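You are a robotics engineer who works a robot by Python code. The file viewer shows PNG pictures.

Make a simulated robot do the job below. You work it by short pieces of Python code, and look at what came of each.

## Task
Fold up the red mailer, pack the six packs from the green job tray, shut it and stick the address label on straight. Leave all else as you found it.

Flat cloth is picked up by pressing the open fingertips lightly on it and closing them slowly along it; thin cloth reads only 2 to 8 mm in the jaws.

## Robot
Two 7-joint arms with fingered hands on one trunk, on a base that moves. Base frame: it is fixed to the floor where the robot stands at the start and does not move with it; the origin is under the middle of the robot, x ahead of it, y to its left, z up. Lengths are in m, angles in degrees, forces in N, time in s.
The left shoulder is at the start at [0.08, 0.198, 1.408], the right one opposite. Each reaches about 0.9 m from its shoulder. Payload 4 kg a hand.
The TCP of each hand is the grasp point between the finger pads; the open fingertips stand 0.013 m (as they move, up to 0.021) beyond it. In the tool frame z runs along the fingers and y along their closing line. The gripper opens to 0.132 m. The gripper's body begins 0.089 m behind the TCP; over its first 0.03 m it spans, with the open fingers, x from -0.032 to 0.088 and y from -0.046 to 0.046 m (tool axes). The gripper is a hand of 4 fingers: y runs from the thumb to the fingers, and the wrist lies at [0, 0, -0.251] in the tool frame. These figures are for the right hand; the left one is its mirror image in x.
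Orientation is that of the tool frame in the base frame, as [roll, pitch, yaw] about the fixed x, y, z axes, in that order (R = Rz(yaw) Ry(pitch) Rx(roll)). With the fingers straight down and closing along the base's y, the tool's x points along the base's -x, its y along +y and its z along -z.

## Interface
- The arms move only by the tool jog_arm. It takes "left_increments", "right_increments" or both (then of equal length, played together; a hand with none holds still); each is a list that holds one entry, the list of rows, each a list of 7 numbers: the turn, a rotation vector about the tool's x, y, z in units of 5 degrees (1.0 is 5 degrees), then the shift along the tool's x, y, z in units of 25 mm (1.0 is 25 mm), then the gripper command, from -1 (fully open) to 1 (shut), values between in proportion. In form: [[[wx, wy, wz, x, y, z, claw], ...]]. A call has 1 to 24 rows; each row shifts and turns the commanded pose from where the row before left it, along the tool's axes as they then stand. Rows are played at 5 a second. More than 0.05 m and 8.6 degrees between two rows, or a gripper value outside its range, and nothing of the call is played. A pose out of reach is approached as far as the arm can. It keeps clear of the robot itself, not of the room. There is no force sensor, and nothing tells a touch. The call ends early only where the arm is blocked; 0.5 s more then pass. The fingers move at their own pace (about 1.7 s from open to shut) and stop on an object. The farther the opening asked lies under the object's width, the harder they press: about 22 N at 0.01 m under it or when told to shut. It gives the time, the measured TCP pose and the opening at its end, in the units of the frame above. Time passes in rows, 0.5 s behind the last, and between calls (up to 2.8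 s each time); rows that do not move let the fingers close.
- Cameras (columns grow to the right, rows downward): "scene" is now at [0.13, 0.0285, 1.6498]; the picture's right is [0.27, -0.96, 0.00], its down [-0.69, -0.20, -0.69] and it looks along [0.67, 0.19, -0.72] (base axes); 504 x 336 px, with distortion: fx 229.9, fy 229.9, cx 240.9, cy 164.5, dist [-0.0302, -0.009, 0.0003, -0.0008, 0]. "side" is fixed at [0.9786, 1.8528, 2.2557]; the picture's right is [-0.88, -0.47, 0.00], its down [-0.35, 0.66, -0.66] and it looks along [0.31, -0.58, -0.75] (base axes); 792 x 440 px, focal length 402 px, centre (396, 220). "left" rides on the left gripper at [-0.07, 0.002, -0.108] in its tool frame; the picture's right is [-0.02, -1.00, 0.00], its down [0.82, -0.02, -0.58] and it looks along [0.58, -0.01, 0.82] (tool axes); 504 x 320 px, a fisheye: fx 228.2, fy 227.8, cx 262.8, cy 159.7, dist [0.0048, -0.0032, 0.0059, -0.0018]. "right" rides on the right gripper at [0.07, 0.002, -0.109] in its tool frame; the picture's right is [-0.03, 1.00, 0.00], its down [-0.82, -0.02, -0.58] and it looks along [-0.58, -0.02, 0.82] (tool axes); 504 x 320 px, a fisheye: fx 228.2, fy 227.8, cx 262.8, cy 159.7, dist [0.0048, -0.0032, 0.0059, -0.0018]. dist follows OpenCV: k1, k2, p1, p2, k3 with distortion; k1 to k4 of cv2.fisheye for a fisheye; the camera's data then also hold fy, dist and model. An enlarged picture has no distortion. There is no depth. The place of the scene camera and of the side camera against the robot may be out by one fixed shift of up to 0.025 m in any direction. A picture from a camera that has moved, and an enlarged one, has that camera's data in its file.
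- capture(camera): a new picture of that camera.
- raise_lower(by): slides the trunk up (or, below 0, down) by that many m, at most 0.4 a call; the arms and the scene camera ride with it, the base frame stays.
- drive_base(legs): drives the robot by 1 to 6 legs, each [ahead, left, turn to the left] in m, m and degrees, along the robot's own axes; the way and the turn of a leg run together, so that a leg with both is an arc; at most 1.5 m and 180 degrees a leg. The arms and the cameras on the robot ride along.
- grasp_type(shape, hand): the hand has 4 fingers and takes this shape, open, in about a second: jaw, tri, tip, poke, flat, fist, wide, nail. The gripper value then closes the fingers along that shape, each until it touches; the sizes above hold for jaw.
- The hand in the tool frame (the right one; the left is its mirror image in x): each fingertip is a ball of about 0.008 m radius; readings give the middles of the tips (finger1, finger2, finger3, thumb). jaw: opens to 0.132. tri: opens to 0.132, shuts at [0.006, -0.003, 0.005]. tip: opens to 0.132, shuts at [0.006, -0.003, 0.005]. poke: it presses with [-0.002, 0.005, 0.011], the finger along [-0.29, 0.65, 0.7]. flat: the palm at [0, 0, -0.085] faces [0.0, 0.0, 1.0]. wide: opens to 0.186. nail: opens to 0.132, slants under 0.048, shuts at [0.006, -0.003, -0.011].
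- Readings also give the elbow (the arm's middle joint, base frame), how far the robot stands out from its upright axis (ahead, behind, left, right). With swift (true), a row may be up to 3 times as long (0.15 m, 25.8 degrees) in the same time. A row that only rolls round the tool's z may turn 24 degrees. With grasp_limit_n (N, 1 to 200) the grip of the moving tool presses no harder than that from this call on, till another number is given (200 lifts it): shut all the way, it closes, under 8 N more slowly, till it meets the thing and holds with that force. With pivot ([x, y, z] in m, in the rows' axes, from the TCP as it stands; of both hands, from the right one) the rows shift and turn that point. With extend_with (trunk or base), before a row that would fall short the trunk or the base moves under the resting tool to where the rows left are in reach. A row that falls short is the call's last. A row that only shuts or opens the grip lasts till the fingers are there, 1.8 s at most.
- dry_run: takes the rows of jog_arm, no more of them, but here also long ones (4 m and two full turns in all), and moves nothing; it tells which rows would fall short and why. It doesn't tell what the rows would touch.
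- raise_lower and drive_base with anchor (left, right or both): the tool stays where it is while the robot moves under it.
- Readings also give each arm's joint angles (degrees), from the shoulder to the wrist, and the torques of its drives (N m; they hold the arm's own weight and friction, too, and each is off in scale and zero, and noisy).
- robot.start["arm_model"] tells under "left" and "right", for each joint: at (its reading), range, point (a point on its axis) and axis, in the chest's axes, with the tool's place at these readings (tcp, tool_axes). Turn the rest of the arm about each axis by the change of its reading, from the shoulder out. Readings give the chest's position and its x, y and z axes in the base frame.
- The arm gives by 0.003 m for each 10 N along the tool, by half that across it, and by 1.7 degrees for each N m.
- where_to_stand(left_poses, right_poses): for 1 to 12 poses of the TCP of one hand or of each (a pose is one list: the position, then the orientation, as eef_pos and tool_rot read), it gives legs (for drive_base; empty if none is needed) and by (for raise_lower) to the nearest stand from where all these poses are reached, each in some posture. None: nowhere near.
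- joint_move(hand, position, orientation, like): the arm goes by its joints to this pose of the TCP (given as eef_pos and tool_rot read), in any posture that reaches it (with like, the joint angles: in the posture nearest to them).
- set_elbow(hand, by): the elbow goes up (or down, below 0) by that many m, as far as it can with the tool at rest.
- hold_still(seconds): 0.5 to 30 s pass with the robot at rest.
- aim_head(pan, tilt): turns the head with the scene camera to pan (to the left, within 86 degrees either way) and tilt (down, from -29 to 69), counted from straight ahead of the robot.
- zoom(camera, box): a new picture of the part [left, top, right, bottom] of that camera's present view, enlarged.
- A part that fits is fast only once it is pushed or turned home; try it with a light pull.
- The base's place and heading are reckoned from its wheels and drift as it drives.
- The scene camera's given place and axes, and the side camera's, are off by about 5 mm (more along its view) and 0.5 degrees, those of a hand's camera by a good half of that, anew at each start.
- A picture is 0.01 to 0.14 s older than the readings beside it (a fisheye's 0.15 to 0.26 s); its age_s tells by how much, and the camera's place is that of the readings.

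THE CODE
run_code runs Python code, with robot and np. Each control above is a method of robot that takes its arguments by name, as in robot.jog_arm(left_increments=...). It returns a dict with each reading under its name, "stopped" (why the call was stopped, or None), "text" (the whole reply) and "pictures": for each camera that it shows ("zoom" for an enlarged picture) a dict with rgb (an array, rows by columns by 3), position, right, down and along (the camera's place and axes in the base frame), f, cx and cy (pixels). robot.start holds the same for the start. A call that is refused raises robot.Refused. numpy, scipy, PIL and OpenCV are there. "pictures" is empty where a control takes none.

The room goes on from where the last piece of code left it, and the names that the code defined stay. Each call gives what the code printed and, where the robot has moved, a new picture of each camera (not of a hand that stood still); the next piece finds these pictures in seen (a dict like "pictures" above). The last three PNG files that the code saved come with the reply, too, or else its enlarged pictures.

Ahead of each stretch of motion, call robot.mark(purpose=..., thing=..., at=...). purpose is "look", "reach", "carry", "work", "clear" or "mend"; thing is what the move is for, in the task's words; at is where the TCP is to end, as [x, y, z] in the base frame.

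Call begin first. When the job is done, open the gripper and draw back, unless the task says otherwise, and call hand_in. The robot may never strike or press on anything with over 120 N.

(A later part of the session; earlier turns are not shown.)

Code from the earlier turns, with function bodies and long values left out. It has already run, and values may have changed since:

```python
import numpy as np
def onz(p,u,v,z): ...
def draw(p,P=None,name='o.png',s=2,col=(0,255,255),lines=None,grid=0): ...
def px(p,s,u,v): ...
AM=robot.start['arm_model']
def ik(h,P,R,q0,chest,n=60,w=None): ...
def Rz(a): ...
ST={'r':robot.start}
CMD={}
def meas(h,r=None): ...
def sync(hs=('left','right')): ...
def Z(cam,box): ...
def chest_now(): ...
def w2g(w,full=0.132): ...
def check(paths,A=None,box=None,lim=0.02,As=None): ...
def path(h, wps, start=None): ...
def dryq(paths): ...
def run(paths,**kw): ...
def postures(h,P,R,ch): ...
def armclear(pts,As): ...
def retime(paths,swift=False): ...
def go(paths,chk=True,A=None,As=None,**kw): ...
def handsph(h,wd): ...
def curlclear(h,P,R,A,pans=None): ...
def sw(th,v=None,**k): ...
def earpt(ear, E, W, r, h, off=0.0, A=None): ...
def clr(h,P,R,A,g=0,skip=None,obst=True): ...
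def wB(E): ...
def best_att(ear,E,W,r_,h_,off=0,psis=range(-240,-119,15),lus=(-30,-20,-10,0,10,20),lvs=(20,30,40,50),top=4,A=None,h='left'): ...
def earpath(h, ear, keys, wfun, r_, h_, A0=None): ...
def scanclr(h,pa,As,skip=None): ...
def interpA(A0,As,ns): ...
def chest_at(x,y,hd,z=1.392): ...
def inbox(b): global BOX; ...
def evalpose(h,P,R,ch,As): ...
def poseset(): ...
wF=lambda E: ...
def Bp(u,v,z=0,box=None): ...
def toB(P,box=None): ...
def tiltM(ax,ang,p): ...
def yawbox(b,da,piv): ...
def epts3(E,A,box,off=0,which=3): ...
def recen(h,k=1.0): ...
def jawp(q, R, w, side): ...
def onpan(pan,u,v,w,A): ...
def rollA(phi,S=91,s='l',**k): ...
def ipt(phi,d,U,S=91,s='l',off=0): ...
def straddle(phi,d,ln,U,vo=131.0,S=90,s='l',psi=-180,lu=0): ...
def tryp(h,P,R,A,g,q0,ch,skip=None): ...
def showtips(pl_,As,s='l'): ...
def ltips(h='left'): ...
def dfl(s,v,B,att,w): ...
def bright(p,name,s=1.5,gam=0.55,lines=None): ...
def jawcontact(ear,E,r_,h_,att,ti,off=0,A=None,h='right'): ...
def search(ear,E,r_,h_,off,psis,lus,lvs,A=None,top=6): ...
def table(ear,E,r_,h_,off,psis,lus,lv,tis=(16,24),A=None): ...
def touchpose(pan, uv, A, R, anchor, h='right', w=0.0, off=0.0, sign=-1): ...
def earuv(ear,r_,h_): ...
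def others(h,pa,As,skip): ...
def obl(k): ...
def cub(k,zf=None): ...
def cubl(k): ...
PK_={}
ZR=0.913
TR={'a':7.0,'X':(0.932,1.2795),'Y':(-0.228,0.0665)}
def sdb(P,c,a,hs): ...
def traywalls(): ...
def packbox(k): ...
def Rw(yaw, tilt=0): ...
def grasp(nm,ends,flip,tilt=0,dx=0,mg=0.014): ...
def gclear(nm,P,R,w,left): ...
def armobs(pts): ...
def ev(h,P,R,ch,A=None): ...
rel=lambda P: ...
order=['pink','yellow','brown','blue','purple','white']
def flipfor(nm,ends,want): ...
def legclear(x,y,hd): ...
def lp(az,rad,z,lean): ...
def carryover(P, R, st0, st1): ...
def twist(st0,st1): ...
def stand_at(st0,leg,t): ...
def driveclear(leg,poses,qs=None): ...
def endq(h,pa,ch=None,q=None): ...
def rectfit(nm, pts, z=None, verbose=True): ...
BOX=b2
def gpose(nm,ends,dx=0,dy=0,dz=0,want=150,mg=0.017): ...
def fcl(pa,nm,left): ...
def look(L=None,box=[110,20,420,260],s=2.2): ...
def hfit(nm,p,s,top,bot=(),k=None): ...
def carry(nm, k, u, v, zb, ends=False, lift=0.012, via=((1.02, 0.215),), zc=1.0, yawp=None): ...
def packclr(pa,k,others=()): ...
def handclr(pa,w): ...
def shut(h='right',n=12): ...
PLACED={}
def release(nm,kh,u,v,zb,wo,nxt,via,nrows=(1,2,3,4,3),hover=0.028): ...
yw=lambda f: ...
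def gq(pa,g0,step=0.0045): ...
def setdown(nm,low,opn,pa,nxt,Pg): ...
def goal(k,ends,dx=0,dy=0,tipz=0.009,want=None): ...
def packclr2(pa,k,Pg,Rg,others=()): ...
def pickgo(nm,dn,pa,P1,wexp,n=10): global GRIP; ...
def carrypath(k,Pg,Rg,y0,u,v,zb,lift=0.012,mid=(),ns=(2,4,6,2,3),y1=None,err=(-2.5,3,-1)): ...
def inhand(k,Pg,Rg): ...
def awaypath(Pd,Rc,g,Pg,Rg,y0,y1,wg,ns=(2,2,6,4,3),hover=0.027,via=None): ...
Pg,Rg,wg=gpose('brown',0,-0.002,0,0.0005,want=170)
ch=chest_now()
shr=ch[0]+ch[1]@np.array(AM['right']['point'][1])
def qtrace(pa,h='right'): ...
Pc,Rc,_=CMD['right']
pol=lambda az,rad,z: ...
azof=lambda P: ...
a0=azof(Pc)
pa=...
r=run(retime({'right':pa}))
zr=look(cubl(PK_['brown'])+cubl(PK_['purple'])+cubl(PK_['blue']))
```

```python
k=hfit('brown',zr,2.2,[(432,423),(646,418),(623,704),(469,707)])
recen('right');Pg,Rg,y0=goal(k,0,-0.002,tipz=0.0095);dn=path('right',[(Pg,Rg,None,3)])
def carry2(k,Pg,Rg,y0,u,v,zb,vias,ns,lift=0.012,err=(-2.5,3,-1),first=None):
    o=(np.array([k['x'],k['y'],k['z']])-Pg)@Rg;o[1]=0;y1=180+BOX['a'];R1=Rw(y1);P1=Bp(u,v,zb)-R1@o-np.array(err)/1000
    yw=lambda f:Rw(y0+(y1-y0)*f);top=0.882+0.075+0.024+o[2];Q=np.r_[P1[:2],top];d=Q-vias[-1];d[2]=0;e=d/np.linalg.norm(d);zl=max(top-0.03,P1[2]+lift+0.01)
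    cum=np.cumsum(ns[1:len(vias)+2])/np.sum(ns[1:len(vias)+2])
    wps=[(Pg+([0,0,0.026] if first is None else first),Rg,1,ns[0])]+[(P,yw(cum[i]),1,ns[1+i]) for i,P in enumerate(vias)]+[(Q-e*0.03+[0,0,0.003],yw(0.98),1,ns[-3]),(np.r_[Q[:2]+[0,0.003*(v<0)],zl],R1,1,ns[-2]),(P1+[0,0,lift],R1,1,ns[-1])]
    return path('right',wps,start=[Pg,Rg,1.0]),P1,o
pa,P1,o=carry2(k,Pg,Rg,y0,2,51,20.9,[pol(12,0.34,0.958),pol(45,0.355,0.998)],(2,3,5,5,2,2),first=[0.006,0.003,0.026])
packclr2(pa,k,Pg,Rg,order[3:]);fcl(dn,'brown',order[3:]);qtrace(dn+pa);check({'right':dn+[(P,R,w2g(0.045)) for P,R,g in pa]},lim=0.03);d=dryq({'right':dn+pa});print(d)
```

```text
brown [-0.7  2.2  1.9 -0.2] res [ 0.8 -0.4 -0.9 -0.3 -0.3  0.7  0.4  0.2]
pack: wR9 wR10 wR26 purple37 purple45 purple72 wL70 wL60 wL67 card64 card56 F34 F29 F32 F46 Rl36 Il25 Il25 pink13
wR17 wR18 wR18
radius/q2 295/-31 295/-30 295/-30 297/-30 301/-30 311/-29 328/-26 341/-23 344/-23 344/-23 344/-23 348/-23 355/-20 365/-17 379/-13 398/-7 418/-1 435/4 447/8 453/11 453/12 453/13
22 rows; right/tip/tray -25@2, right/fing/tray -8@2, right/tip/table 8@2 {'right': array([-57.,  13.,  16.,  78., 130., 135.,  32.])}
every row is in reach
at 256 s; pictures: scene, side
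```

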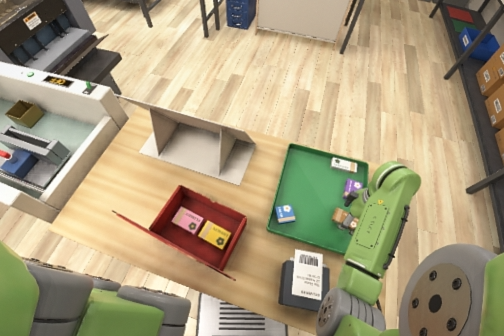

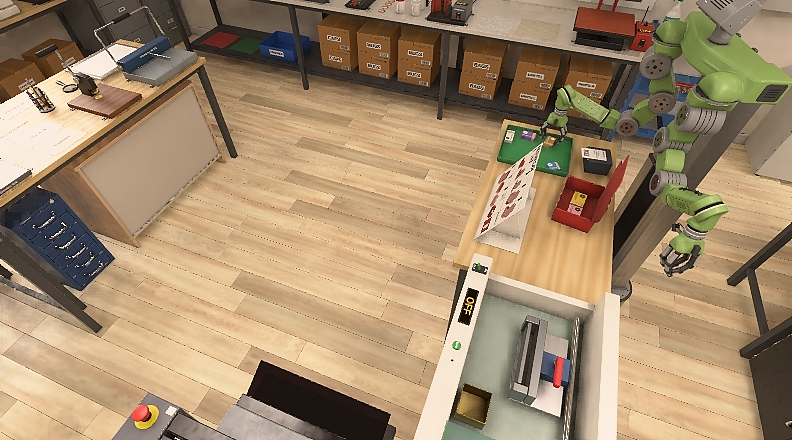

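```python
k['z']-=0.001;Pg,Rg,y0=goal(k,0,-0.002,tipz=0.009);dn=path('right',[(Pg,Rg,None,3)])
pa,P1,o=carry2(k,Pg,Rg,y0,2,51,20.9,[pol(12,0.34,0.958),pol(45,0.355,0.998)],(2,3,5,5,2,2),first=[0.006,0.003,0.026],err=(-1,4,1))
r=pickgo('brown',dn,pa,P1,k['b']);kh=inhand(k,*GRIP);print(toB([kh['x'],kh['y'],kh['z']]))
zr=look(cubl(kh)+cubl(PLACED['pink']))
```

```text
right B [ 241.6 -401.4   19.4] err [1.5 3.4 2.1] [ 0.1 -0.   0.2] w 0.0611 q [27.3, -29.6, 41.8, 90.0, 134.5, 127.9, -44.8] elb [ -64. -397.  239.]
shut None 0.0418 [[17.8, 29.5, 4.3], [-17.9, 28.7, 5.1], [-17.8, -28.1, 4.4], [18.1, -28.4, 4.5]]
right B [ 7.6 52.4 47.5] err [4.5 3.4 1.6] [ 0.1 -0.1 -0.1] w 0.0407 q [-56.4, 12.4, 15.9, 78.1, 129.9, 134.8, 32.4] elb [ -31. -252.  245.]
[ 7.5837 47.0128 31.4806]
at 263 s; pictures: scene, right, side, a.png
```

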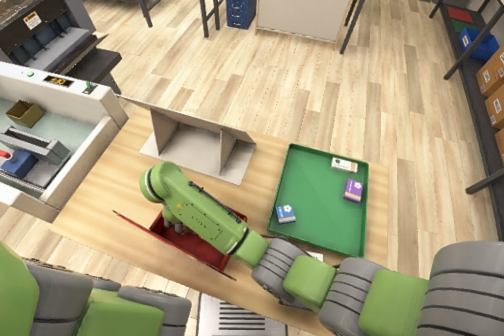

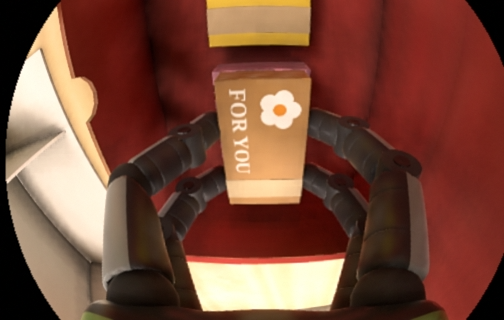

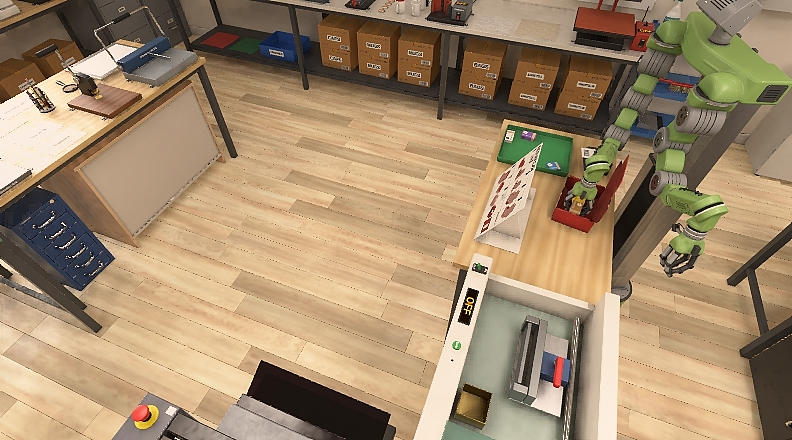

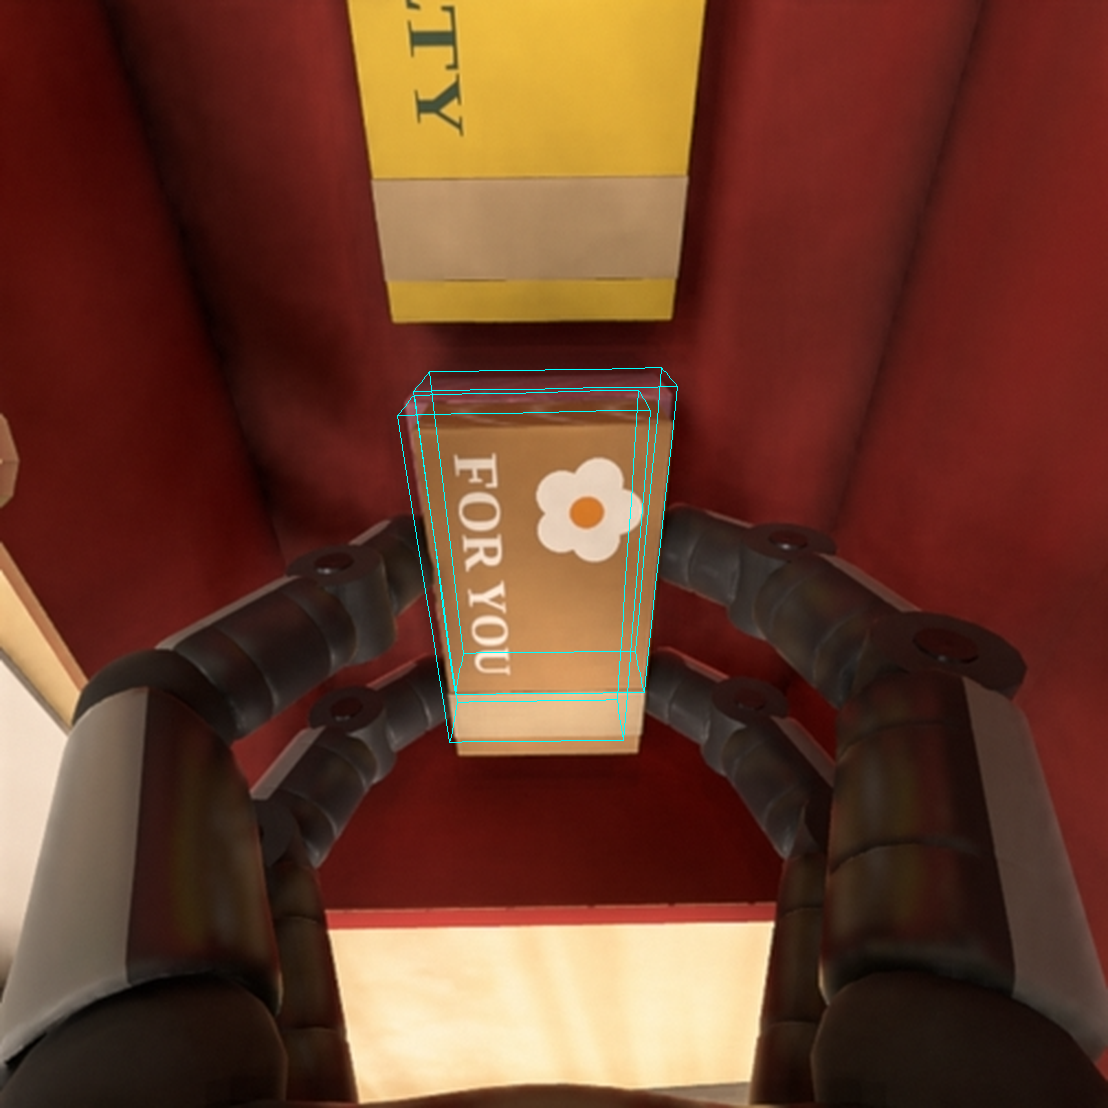

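```python
kh=hfit('brown',zr,2.2,[(415,428),(673,421),(639,752),(459,755)],k=kh);print(toB([kh['x'],kh['y'],kh['z']]))
low,opn,Pd,Rc=release('brown',kh,4,51,20.9,0.057,None,None)
Pg,Rg,wg=gpose('blue',0,0.007,0.0015,0.0005,want=200,mg=0.014);print(gclear('blue',Pg,Rg,wg,order[3:]),azof(Pg))
def away2(Pd,Rc,g,Pg,Rg,y1,wg,vias,ns,hover=0.027):
    y0=180+BOX['a'];yw=lambda f:Rw(y0+(y1-y0)*f);top=0.882+0.075+0.033;d=vias[0]-Pd;d[2]=0;e=d/np.linalg.norm(d);z1=max(Pd[2]+0.028,0.945)
    cum=np.cumsum(ns[2:])/np.sum(ns[2:]);n=len(vias)
    wps=[(np.r_[Pd[:2],z1],Rc,g,ns[0]),(np.r_[Pd[:2]+e[:2]*0.012,max(top,z1+0.015)],yw(0.02),g,ns[1])]+[(P,yw(min(1,cum[i]*1.1)),g if i<n-1 else w2g(wg),ns[2+i]) for i,P in enumerate(vias)]+[(Pg+[0,0,hover],Rg,w2g(wg),ns[-1])]
    return path('right',wps,start=[Pd,Rc,g])
pa=away2(Pd,Rc,opn[-1][2],Pg,Rg,PK_['blue']['t']+270,wg,[pol(60,0.365,1.0),pol(41,0.315,0.97)],(2,2,4,3,3))
qtrace(low+pa);check({'right':low+opn+pa},lim=0.035);fcl(pa,'blue',order[3:]);d=dryq({'right':low+opn+pa});print(d)
```

```text
brown [-3.3  1.2  3.3 -0.1] res [-0.2 -0.6 -0.1  0.4 -0.6  0.4  1.1 -0.1]
[ 4.2345 48.1945 34.8274]
('wL', 3.7) 36.11583686650746
radius/q2 450/13 452/13 452/13 452/12 449/11 444/8 430/4 407/-4 383/-11 363/-17 344/-23 327/-26 313/-29 301/-30 290/-31 281/-32
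17 rows; right/tip/tray -3@16, right/arm/Dr 33@1 {'right': array([-11., -32.,  43.,  96., 129., 136., -50.])}
wN205 wN214 wN216 wN214 wN200 wL171 wN133 wL101 wL73 wL56 wL44 wL29 wL18 wL10
every row is in reach
at 263 s; pictures: scene, side
```

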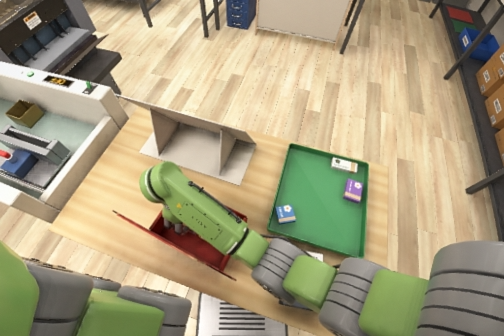

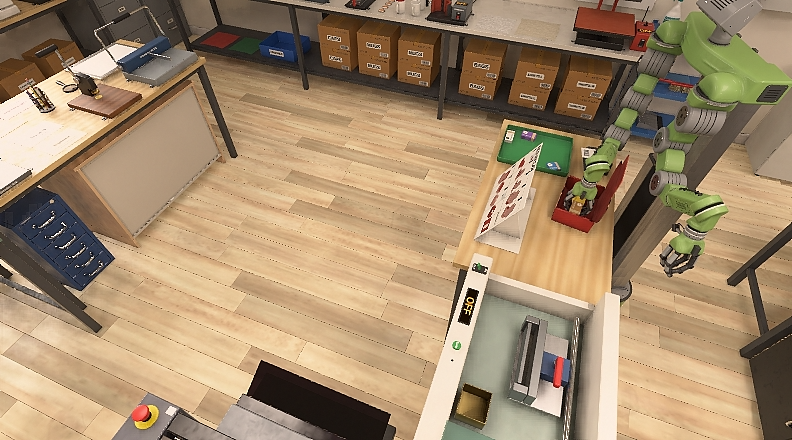

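```python
recen('right',0.8)
low,opn,Pd,Rc=release('brown',kh,4,51,22.3,0.057,None,None);PLACED['brown']['z']=0.8821+0.0209
pa=away2(Pd,Rc,opn[-1][2],Pg,Rg,PK_['blue']['t']+270,wg,[pol(60,0.365,1.0),pol(41,0.315,0.97)],(2,2,4,3,3),hover=0.032)
r=setdown('brown',low,opn,pa,'blue pack',Pg)
def twl():
    X,Y=TR['X'],TR['Y'];return [[Rz(7)@np.array([x,y,ZR]) for x,y in((X[0],Y[0]),(X[1],Y[0]),(X[1],Y[1]),(X[0],Y[1]),(X[0],Y[0]))]]
zr=look(cubl(PK_['blue'])+twl());zb=Z('scene',[125,175,265,290]);draw(zb,None,'b.png',2,lines=cubl(PLACED['brown'])+cubl(PLACED['yellow']))
```

```text
right B [ 6.4 54.3 35.4] err [-0.  -0.2  0.8] [ 0.  -0.  -0.1] w 0.0577 q [-56.7, 13.3, 13.9, 77.1, 132.3, 131.1, 35.1] elb [ -35. -252.  248.]
right B [ 170.3 -229.8   49.4] err [-0.5 -1.6  1. ] [ 0.3 -0.2 -0.1] w 0.0676 q [-11.0, -33.4, 44.4, 96.2, 128.9, 136.2, -49.8] elb [ -73. -410.  246.]
at 269 s; pictures: scene, right, side, a.png, b.png
```

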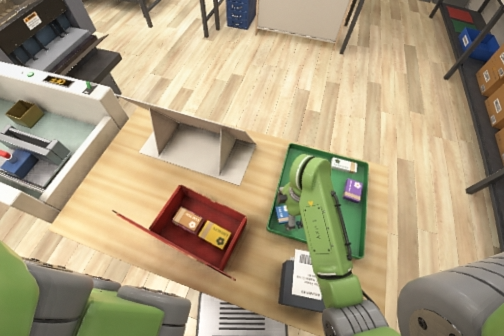

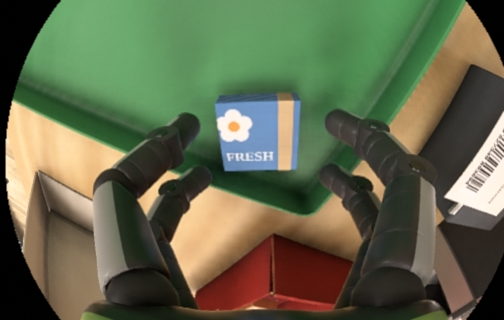

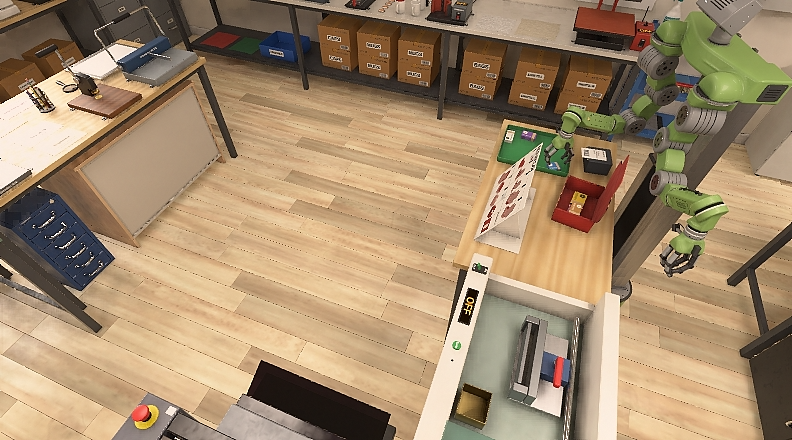

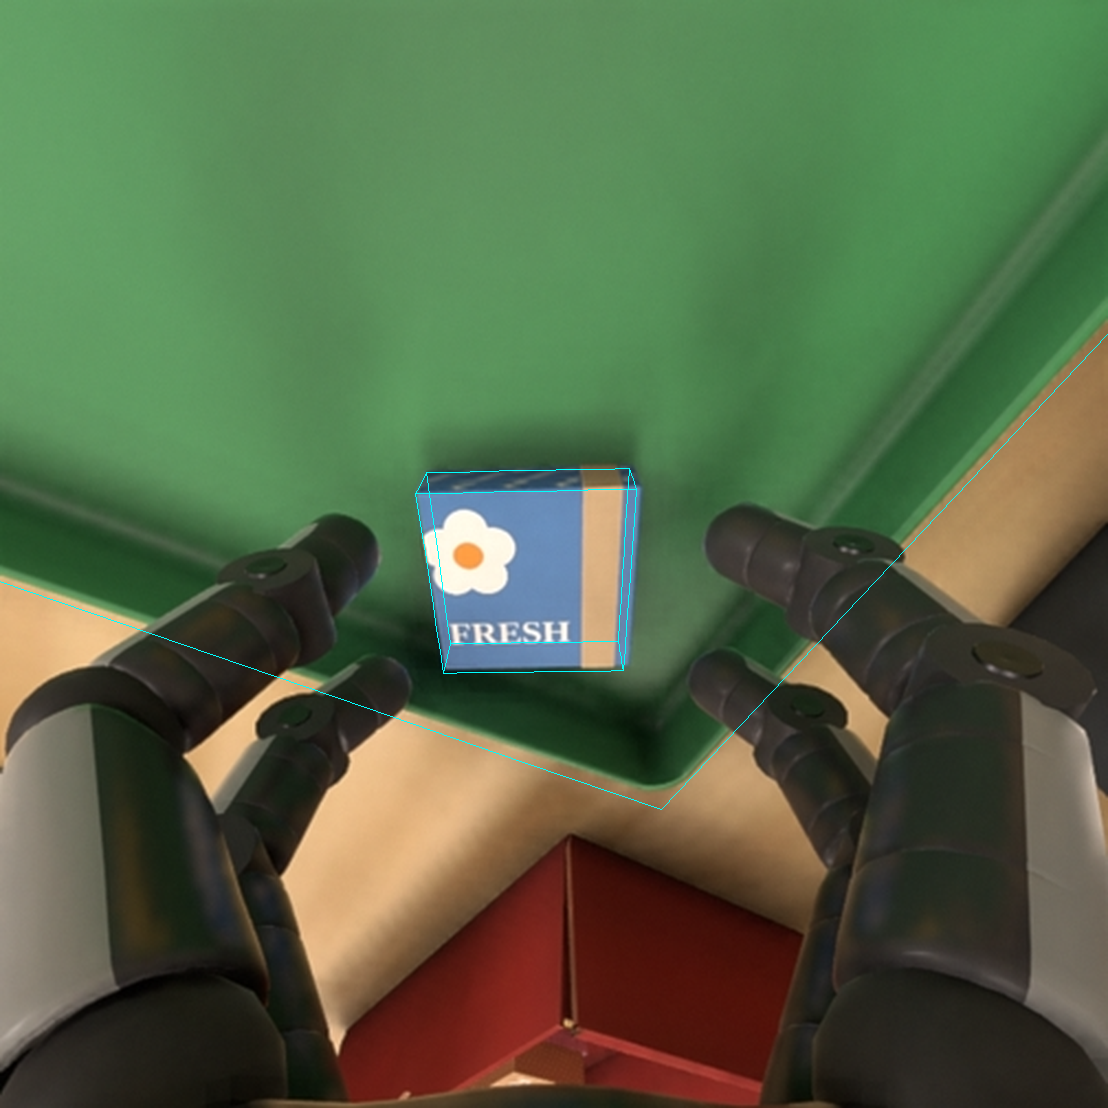

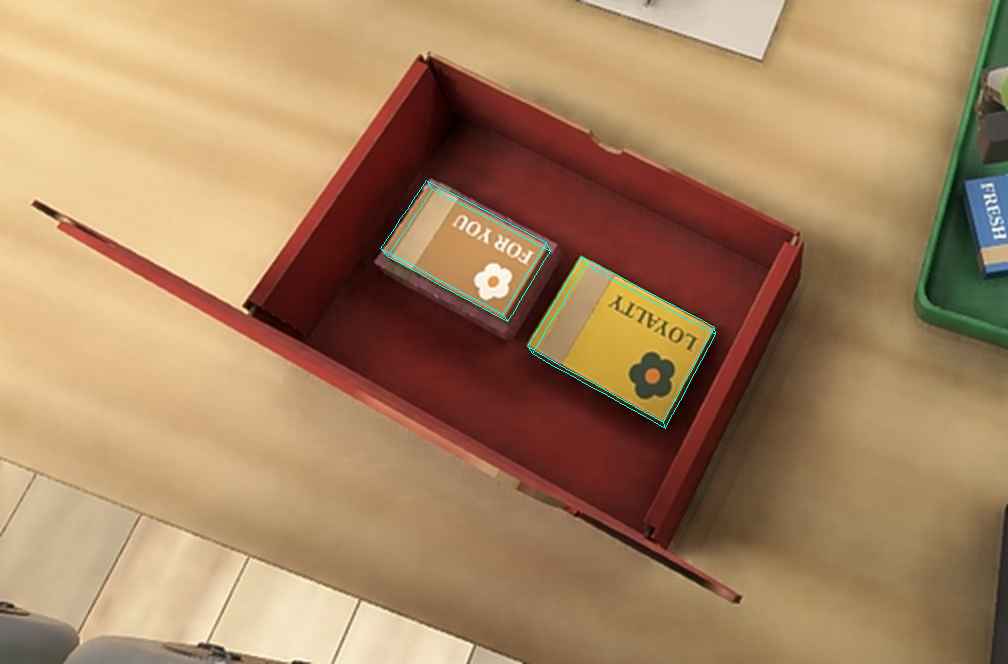

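```python
k=hfit('blue',zr,2.2,[(419,493),(642,486),(627,667),(446,669)])
for z in(0.909,0.913):print([np.round(onz(*px(zr,2.2,*c),z)@Rz(7),4)[:2] for c in((10,574),(150,622),(450,722),(600,777),(720,735),(1100,330))])
# rim height from two cameras
zs=Z('scene',[255,195,305,245]);draw(zs,None,'b.png',2.4,lines=twl())
zr2=Z('right',[150,150,330,240]);draw(zr2,None,'c.png',2.4,lines=twl())
```

```text
blue [-0.5 -1.  -0.5  0. ] res [ 0.4 -1.  -0.8  0.  -0.1  0.5  0.6  0.8]
[array([1.1242, 0.0718]), array([1.0912, 0.0716]), array([1.0071, 0.0698]), array([0.9552, 0.0707]), array([0.9318, 0.0382]), array([ 0.9308, -0.0837])]
[array([1.1214, 0.068 ]), array([1.0894, 0.0677]), array([1.0079, 0.066 ]), array([0.9576, 0.0669]), array([0.935 , 0.0354]), array([ 0.934 , -0.0827])]
at 269 s; pictures: b.png, c.png
```

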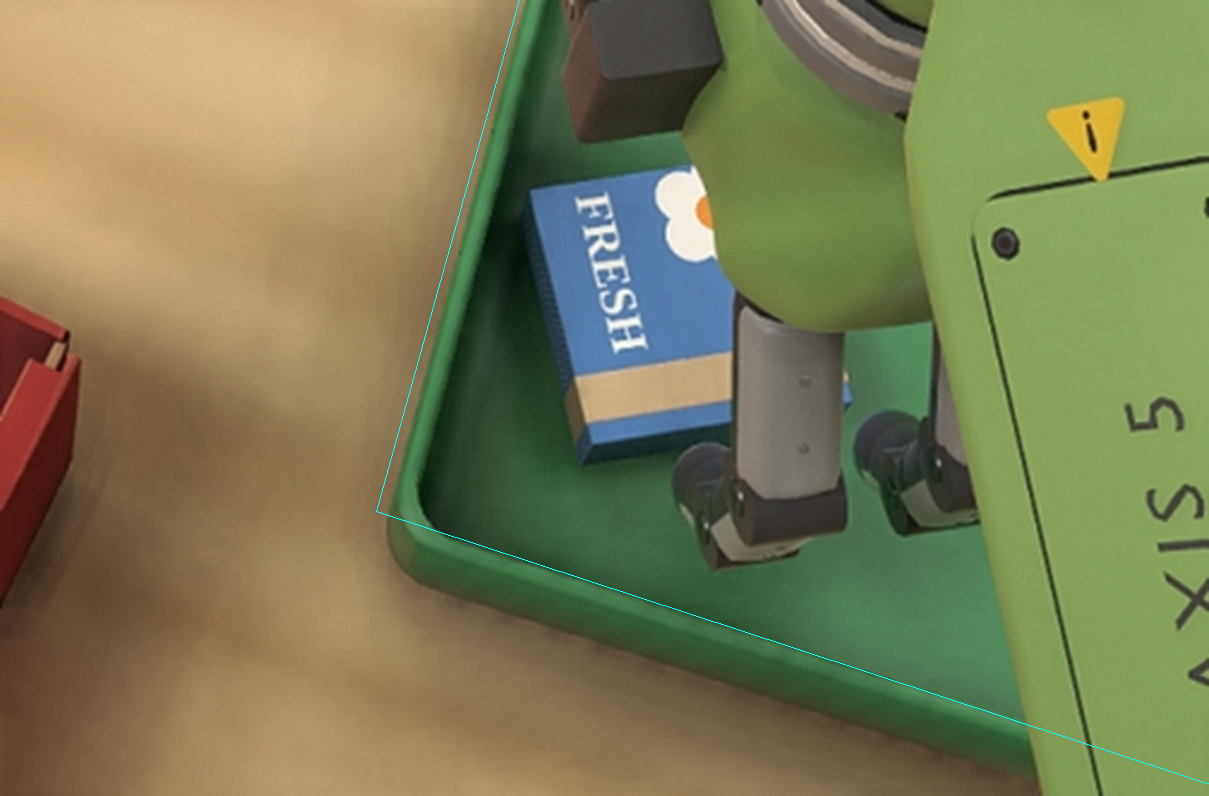

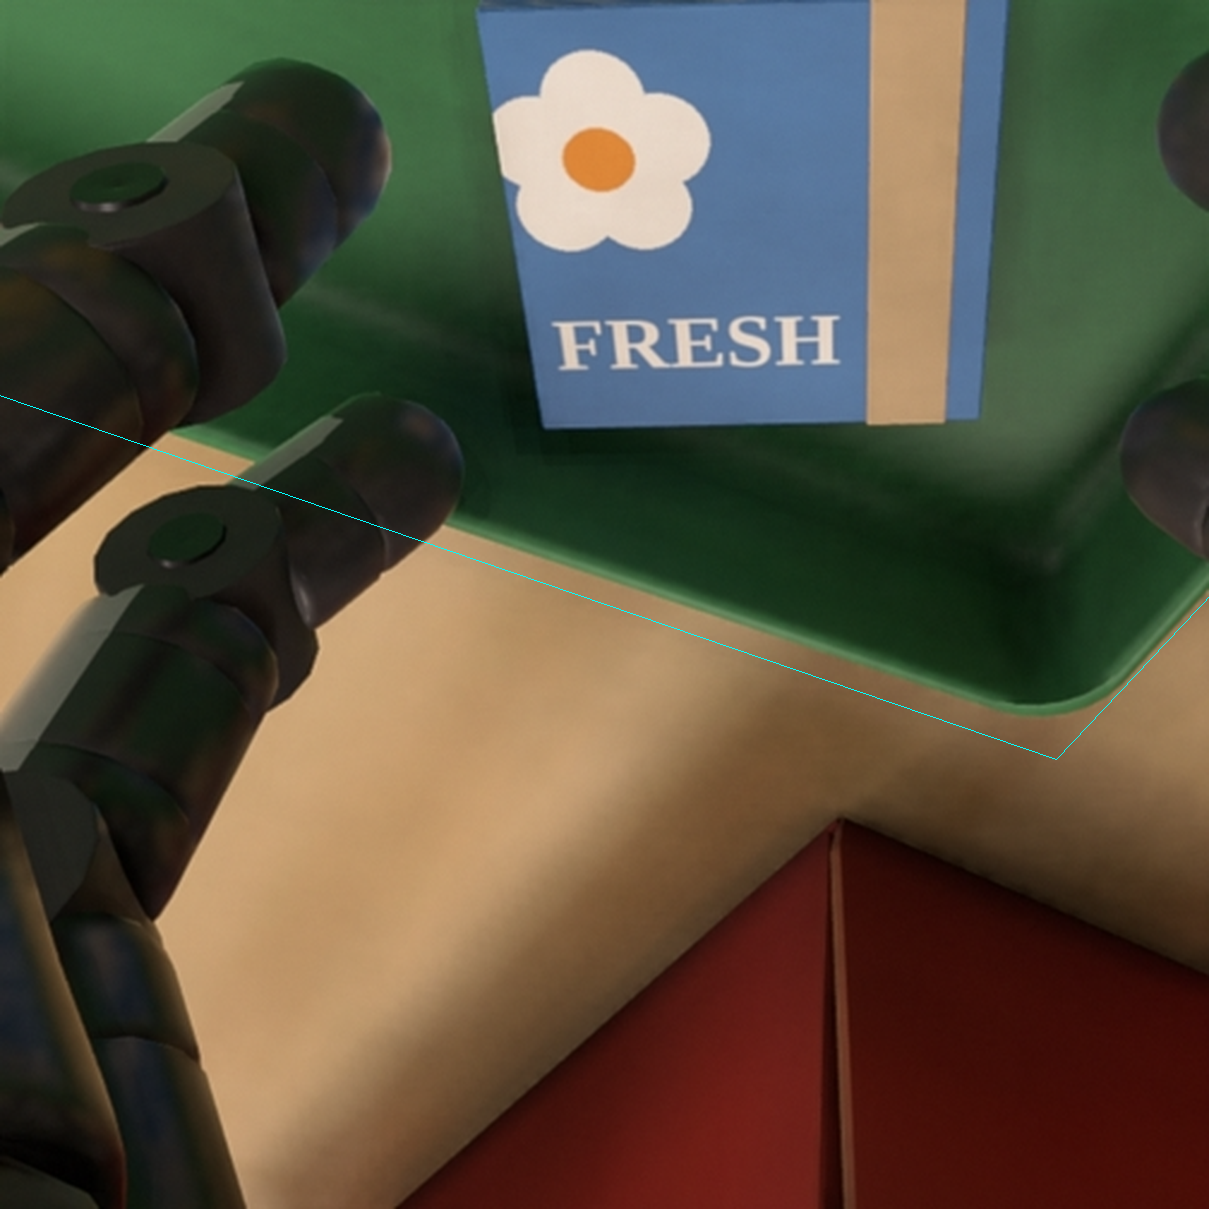

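```python
TR.update(Y=(-0.224,0.0668));PK_['blue']=dict(k)
for dx in(0.007,0.009,0.011):
    for dy in(0.002,0.004):
        for tz in(0.009,0.0105):
            Pg,Rg,y0=goal(k,0,dx,dy,tz);print(dx,dy,tz,gclear('blue',Pg,Rg,0.0676,order[3:]))
print(y0,k)
```

```text
0.007 0.002 0.009 ('wL', 0.3)
0.007 0.002 0.0105 ('wL', 0.4)
0.007 0.004 0.009 ('wL', 1.2)
0.007 0.004 0.0105 ('wL', 1.4)
0.009 0.002 0.009 ('wL', 2.1)
0.009 0.002 0.0105 ('wL', 2.2)
0.009 0.004 0.009 ('wL', 3.0)
0.009 0.004 0.0105 ('wL', 3.1)
0.011 0.002 0.009 ('wL', 3.8)
0.011 0.002 0.0105 ('wL', 4.0)
0.011 0.004 0.009 ('wL', 4.8)
0.011 0.004 0.0105 ('wL', 4.9)
214.50986493852713 {'x': 0.9921296526542491, 'y': 0.14427383930455867, 't': -55.49013506147287, 'a': 0.056101409674518, 'b': 0.05399860361844834, 'h': 0.015230361886988095, 'z': 0.883997395637635}
at 269 s; pictures: none, as the robot has not moved
```

```python
recen('right');Pg,Rg,y0=goal(k,0,0.0085,0.003,0.009);dn=path('right',[(Pg+[0,0,0.018],Rg,None,2),(Pg,Rg,None,2)])
pa,P1,o=carry2(k,Pg,Rg,y0,3,-50,16.2,[pol(42,0.32,0.975),pol(58,0.345,0.999)],(3,3,3,3,2,2),first=[0.004,0.0,0.036],err=(1,0,0))
packclr2(pa,k,Pg,Rg,order[4:]);fcl(dn,'blue',order[4:]);qtrace(dn+pa);check({'right':dn+[(P,R,w2g(0.054)) for P,R,g in pa]},lim=0.03);d=dryq({'right':dn+pa});print(d)
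```

```text
pack: wL5 wL5 wL8 wL20 wL35 wL47 F55 F41 F32 Rr29 F30 F37 Rr38 Ir38 brown33 yellow12
wL8 wL7 wL5 wL2
radius/q2 280/-32 280/-32 280/-31 280/-30 281/-31 282/-32 283/-32 290/-32 305/-30 320/-27 332/-25 340/-23 345/-21 343/-21 340/-22 340/-21 345/-18 348/-13 347/-11 345/-10
20 rows; right/tip/tray -22@3, right/fing/tray -11@3, right/tip/table 5@3 {'right': array([-55., -10.,  23.,  97., 124., 142.,  25.])}
every row is in reach
at 269 s; pictures: scene, side
```

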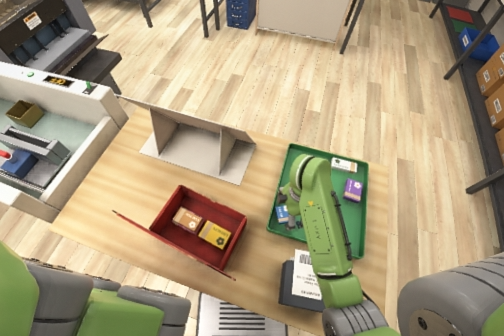

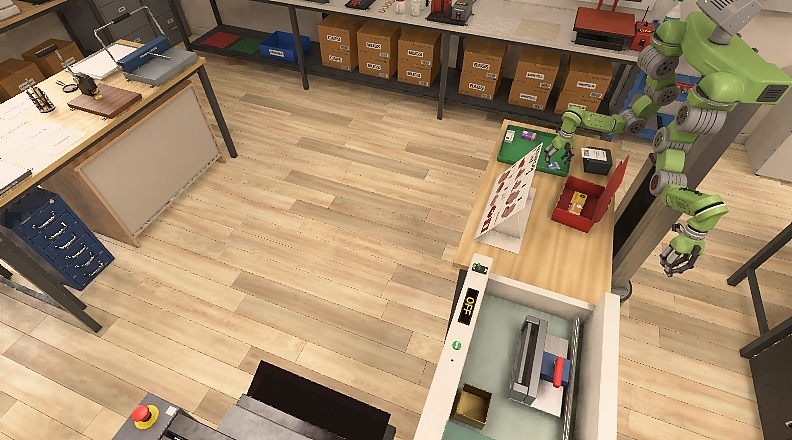

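```python
robot.mark(purpose='reach',thing='blue pack',at=[float(a) for a in Pg])
b_=np.array([-0.0005,-0.0015,0]);dn=path('right',[(Pg+b_+[0,0,0.018],Rg,None,2),(Pg+b_,Rg,None,2)])
r=run({'right':dn});print(np.round((meas('right')[0]-Pg)@Rg*1000,1),r['right_fingertips'])
zr=look(cubl(k)+twl())
```

```text
right B [ 169.3 -232.9   16. ] err [-0.3 -0.1  0.1] [ 0.2 -0.1 -0.2] w 0.0676 q [-10.8, -31.3, 38.1, 95.6, 134.4, 128.0, -44.4] elb [ -77. -416.  235.]
[ 0.9  1.5 -0.1] [[0.018, 0.0407, 0.0052], [-0.0174, 0.0415, 0.0051], [-0.0181, -0.0415, 0.0054], [0.018, -0.0418, 0.0049]]
at 270 s; pictures: scene, right, side, a.png
```

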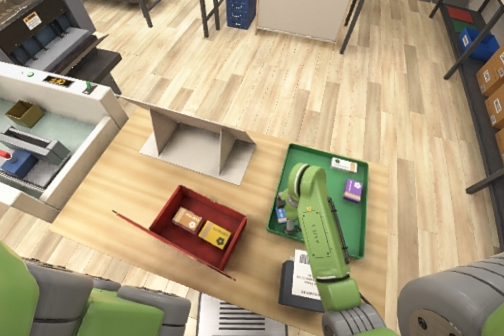

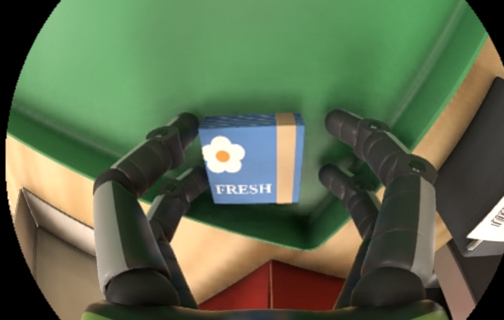

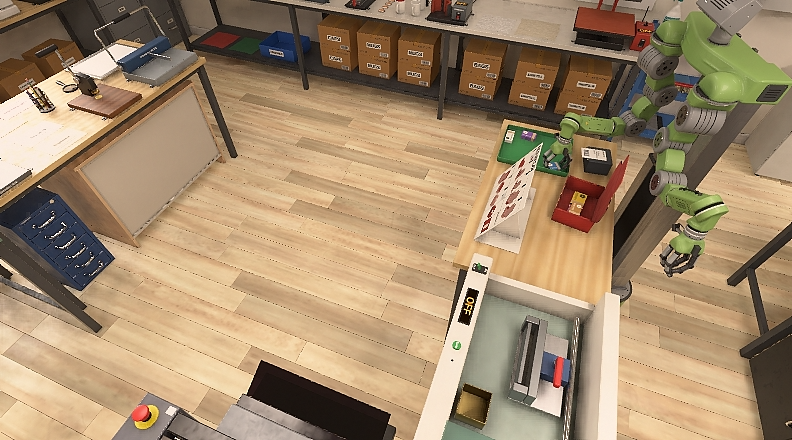

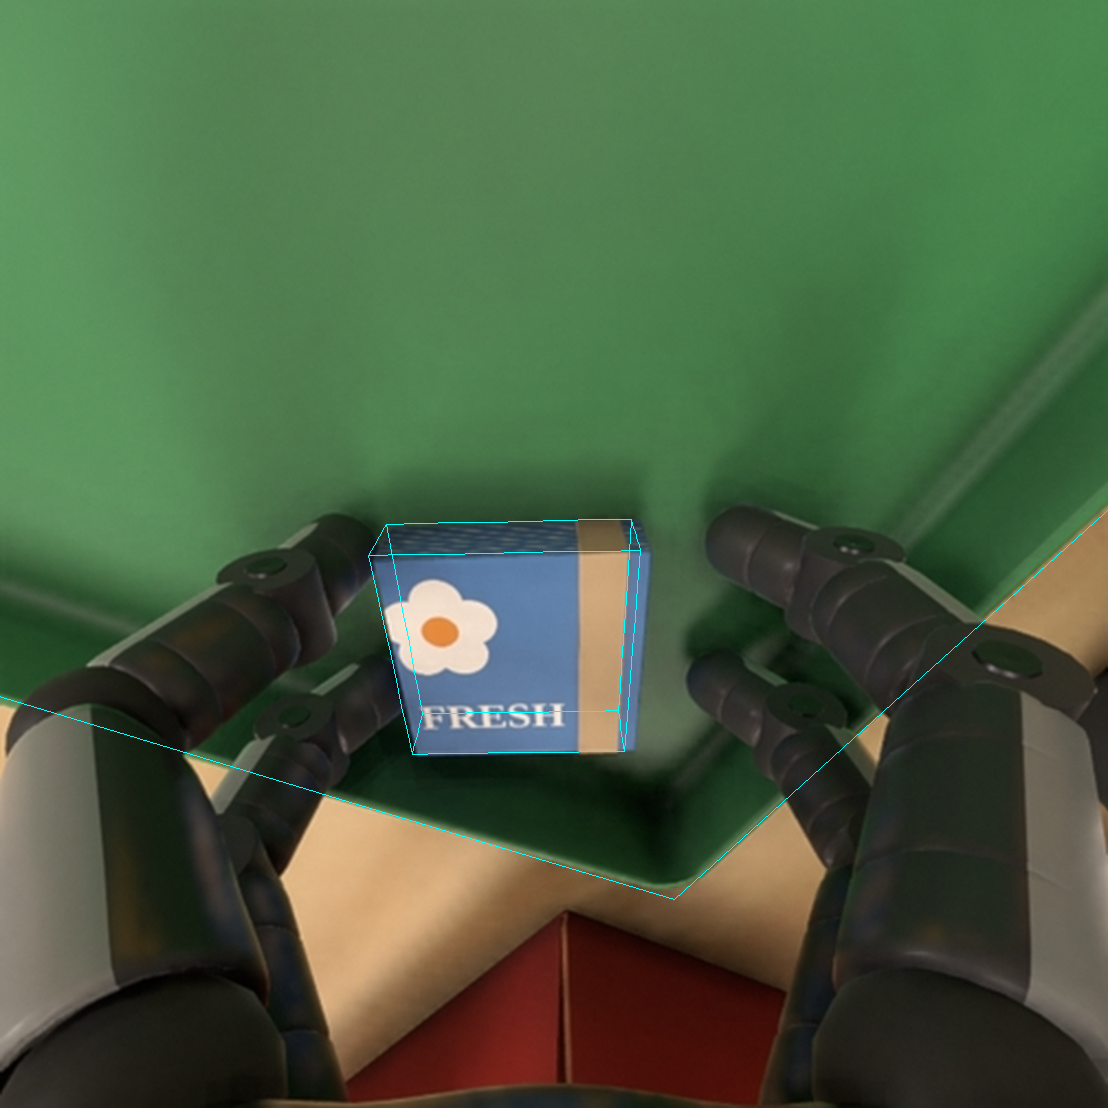

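```python
dn=[(CMD['right'][0]-Rg[:,0]*0.0025,Rg,CMD['right'][2])]
k['a'],k['b']=0.054,0.0556
pa,P1,o=carry2(k,dn[0][0],Rg,y0,3,-50,16.2,[pol(42,0.32,0.975),pol(58,0.345,0.999)],(3,3,3,3,2,2),first=[0.004,-0.002,0.036],err=(1,0,0))
r=pickgo('blue',dn,pa,P1,0.055);kh=inhand(k,*GRIP);print(toB([kh['x'],kh['y'],kh['z']]))
zr=look(cubl(kh)+cubl(PLACED['yellow']))
```

```text
right B [ 167.6 -230.4   17.7] err [-0.5  0.4  1.8] [ 0.1 -0.  -0. ] w 0.0675 q [-11.2, -31.2, 38.2, 95.5, 134.1, 128.3, -44.3] elb [ -78. -418.  236.]
shut None 0.0523 [[18.0, 37.1, 5.3], [-17.9, 36.2, 5.2], [-17.7, -33.6, 4.7], [17.4, -33.1, 5.8]]
right B [  0.6 -49.8  63.8] err [-1.4  7.2 21.6] [2.5 3.6 0.2] w 0.0441 q [-52.5, -8.6, 23.3, 98.3, 126.5, 145.1, 22.0] elb [ -41. -345.  229.]
[ -0.2877 -44.0727  49.6775]
at 275 s; pictures: scene, right, left, side, a.png
```

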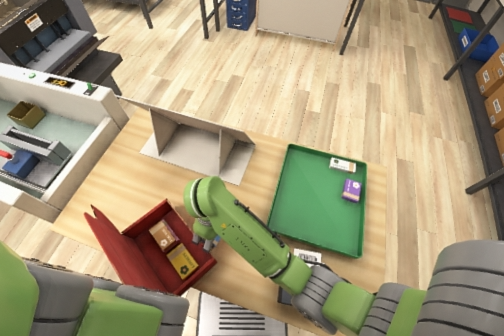

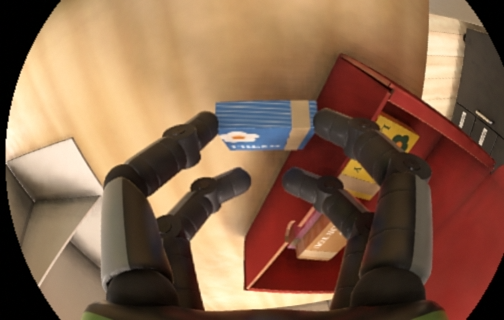

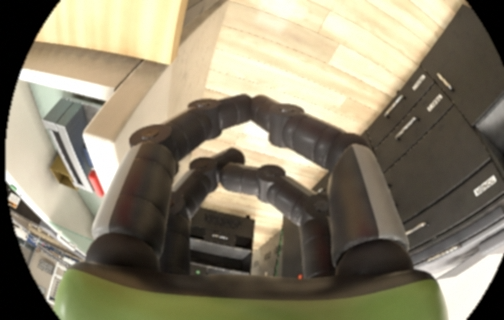

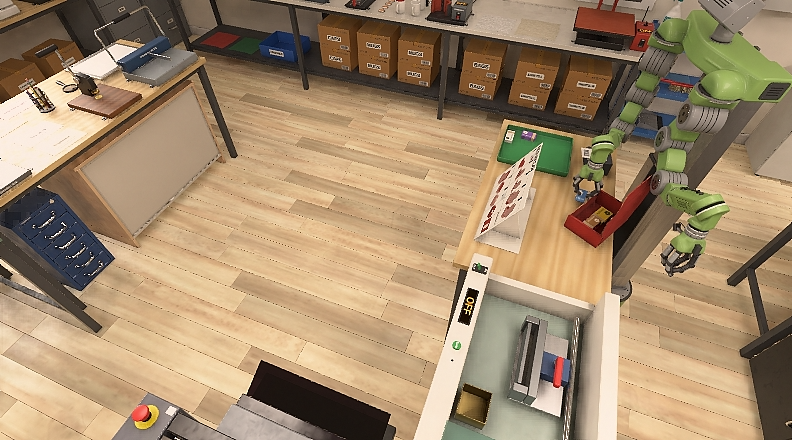

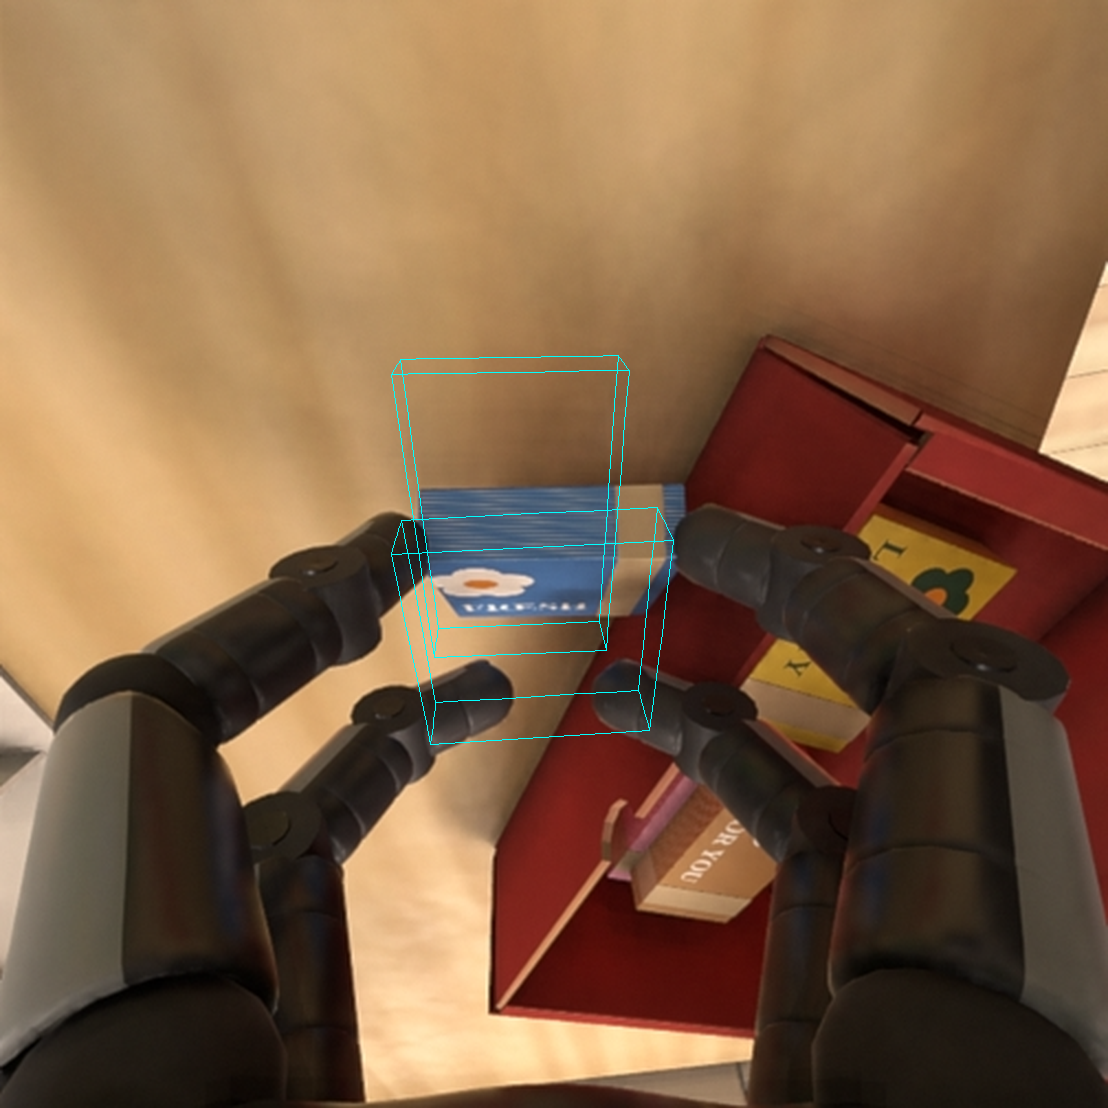

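```python
print(ST['r']['right_fingertips'],ST['r']['right_joint torques'],ST['r']['time'])
zb=Z('scene',[60,175,250,320]);draw(zb,None,'a.png',2.8)
z3=Z('side',[555,160,665,260]);draw(z3,None,'b.png',2)
zt=Z('scene',[255,130,390,310]);draw(zt,None,'c.png',2.5,lines=twl()+cubl(PK_['white'])+cubl(PK_['purple']))
```

```text
[[0.0185, 0.034, 0.0035], [-0.0185, 0.0182, 0.0002], [-0.018, -0.0144, 0.0007], [0.0179, -0.0307, 0.0045]] [0.44, -11.06, -12.92, -9.17, -2.32, -1.49, 0.41] 275.1
at 275 s; pictures: a.png, b.png, c.png
```

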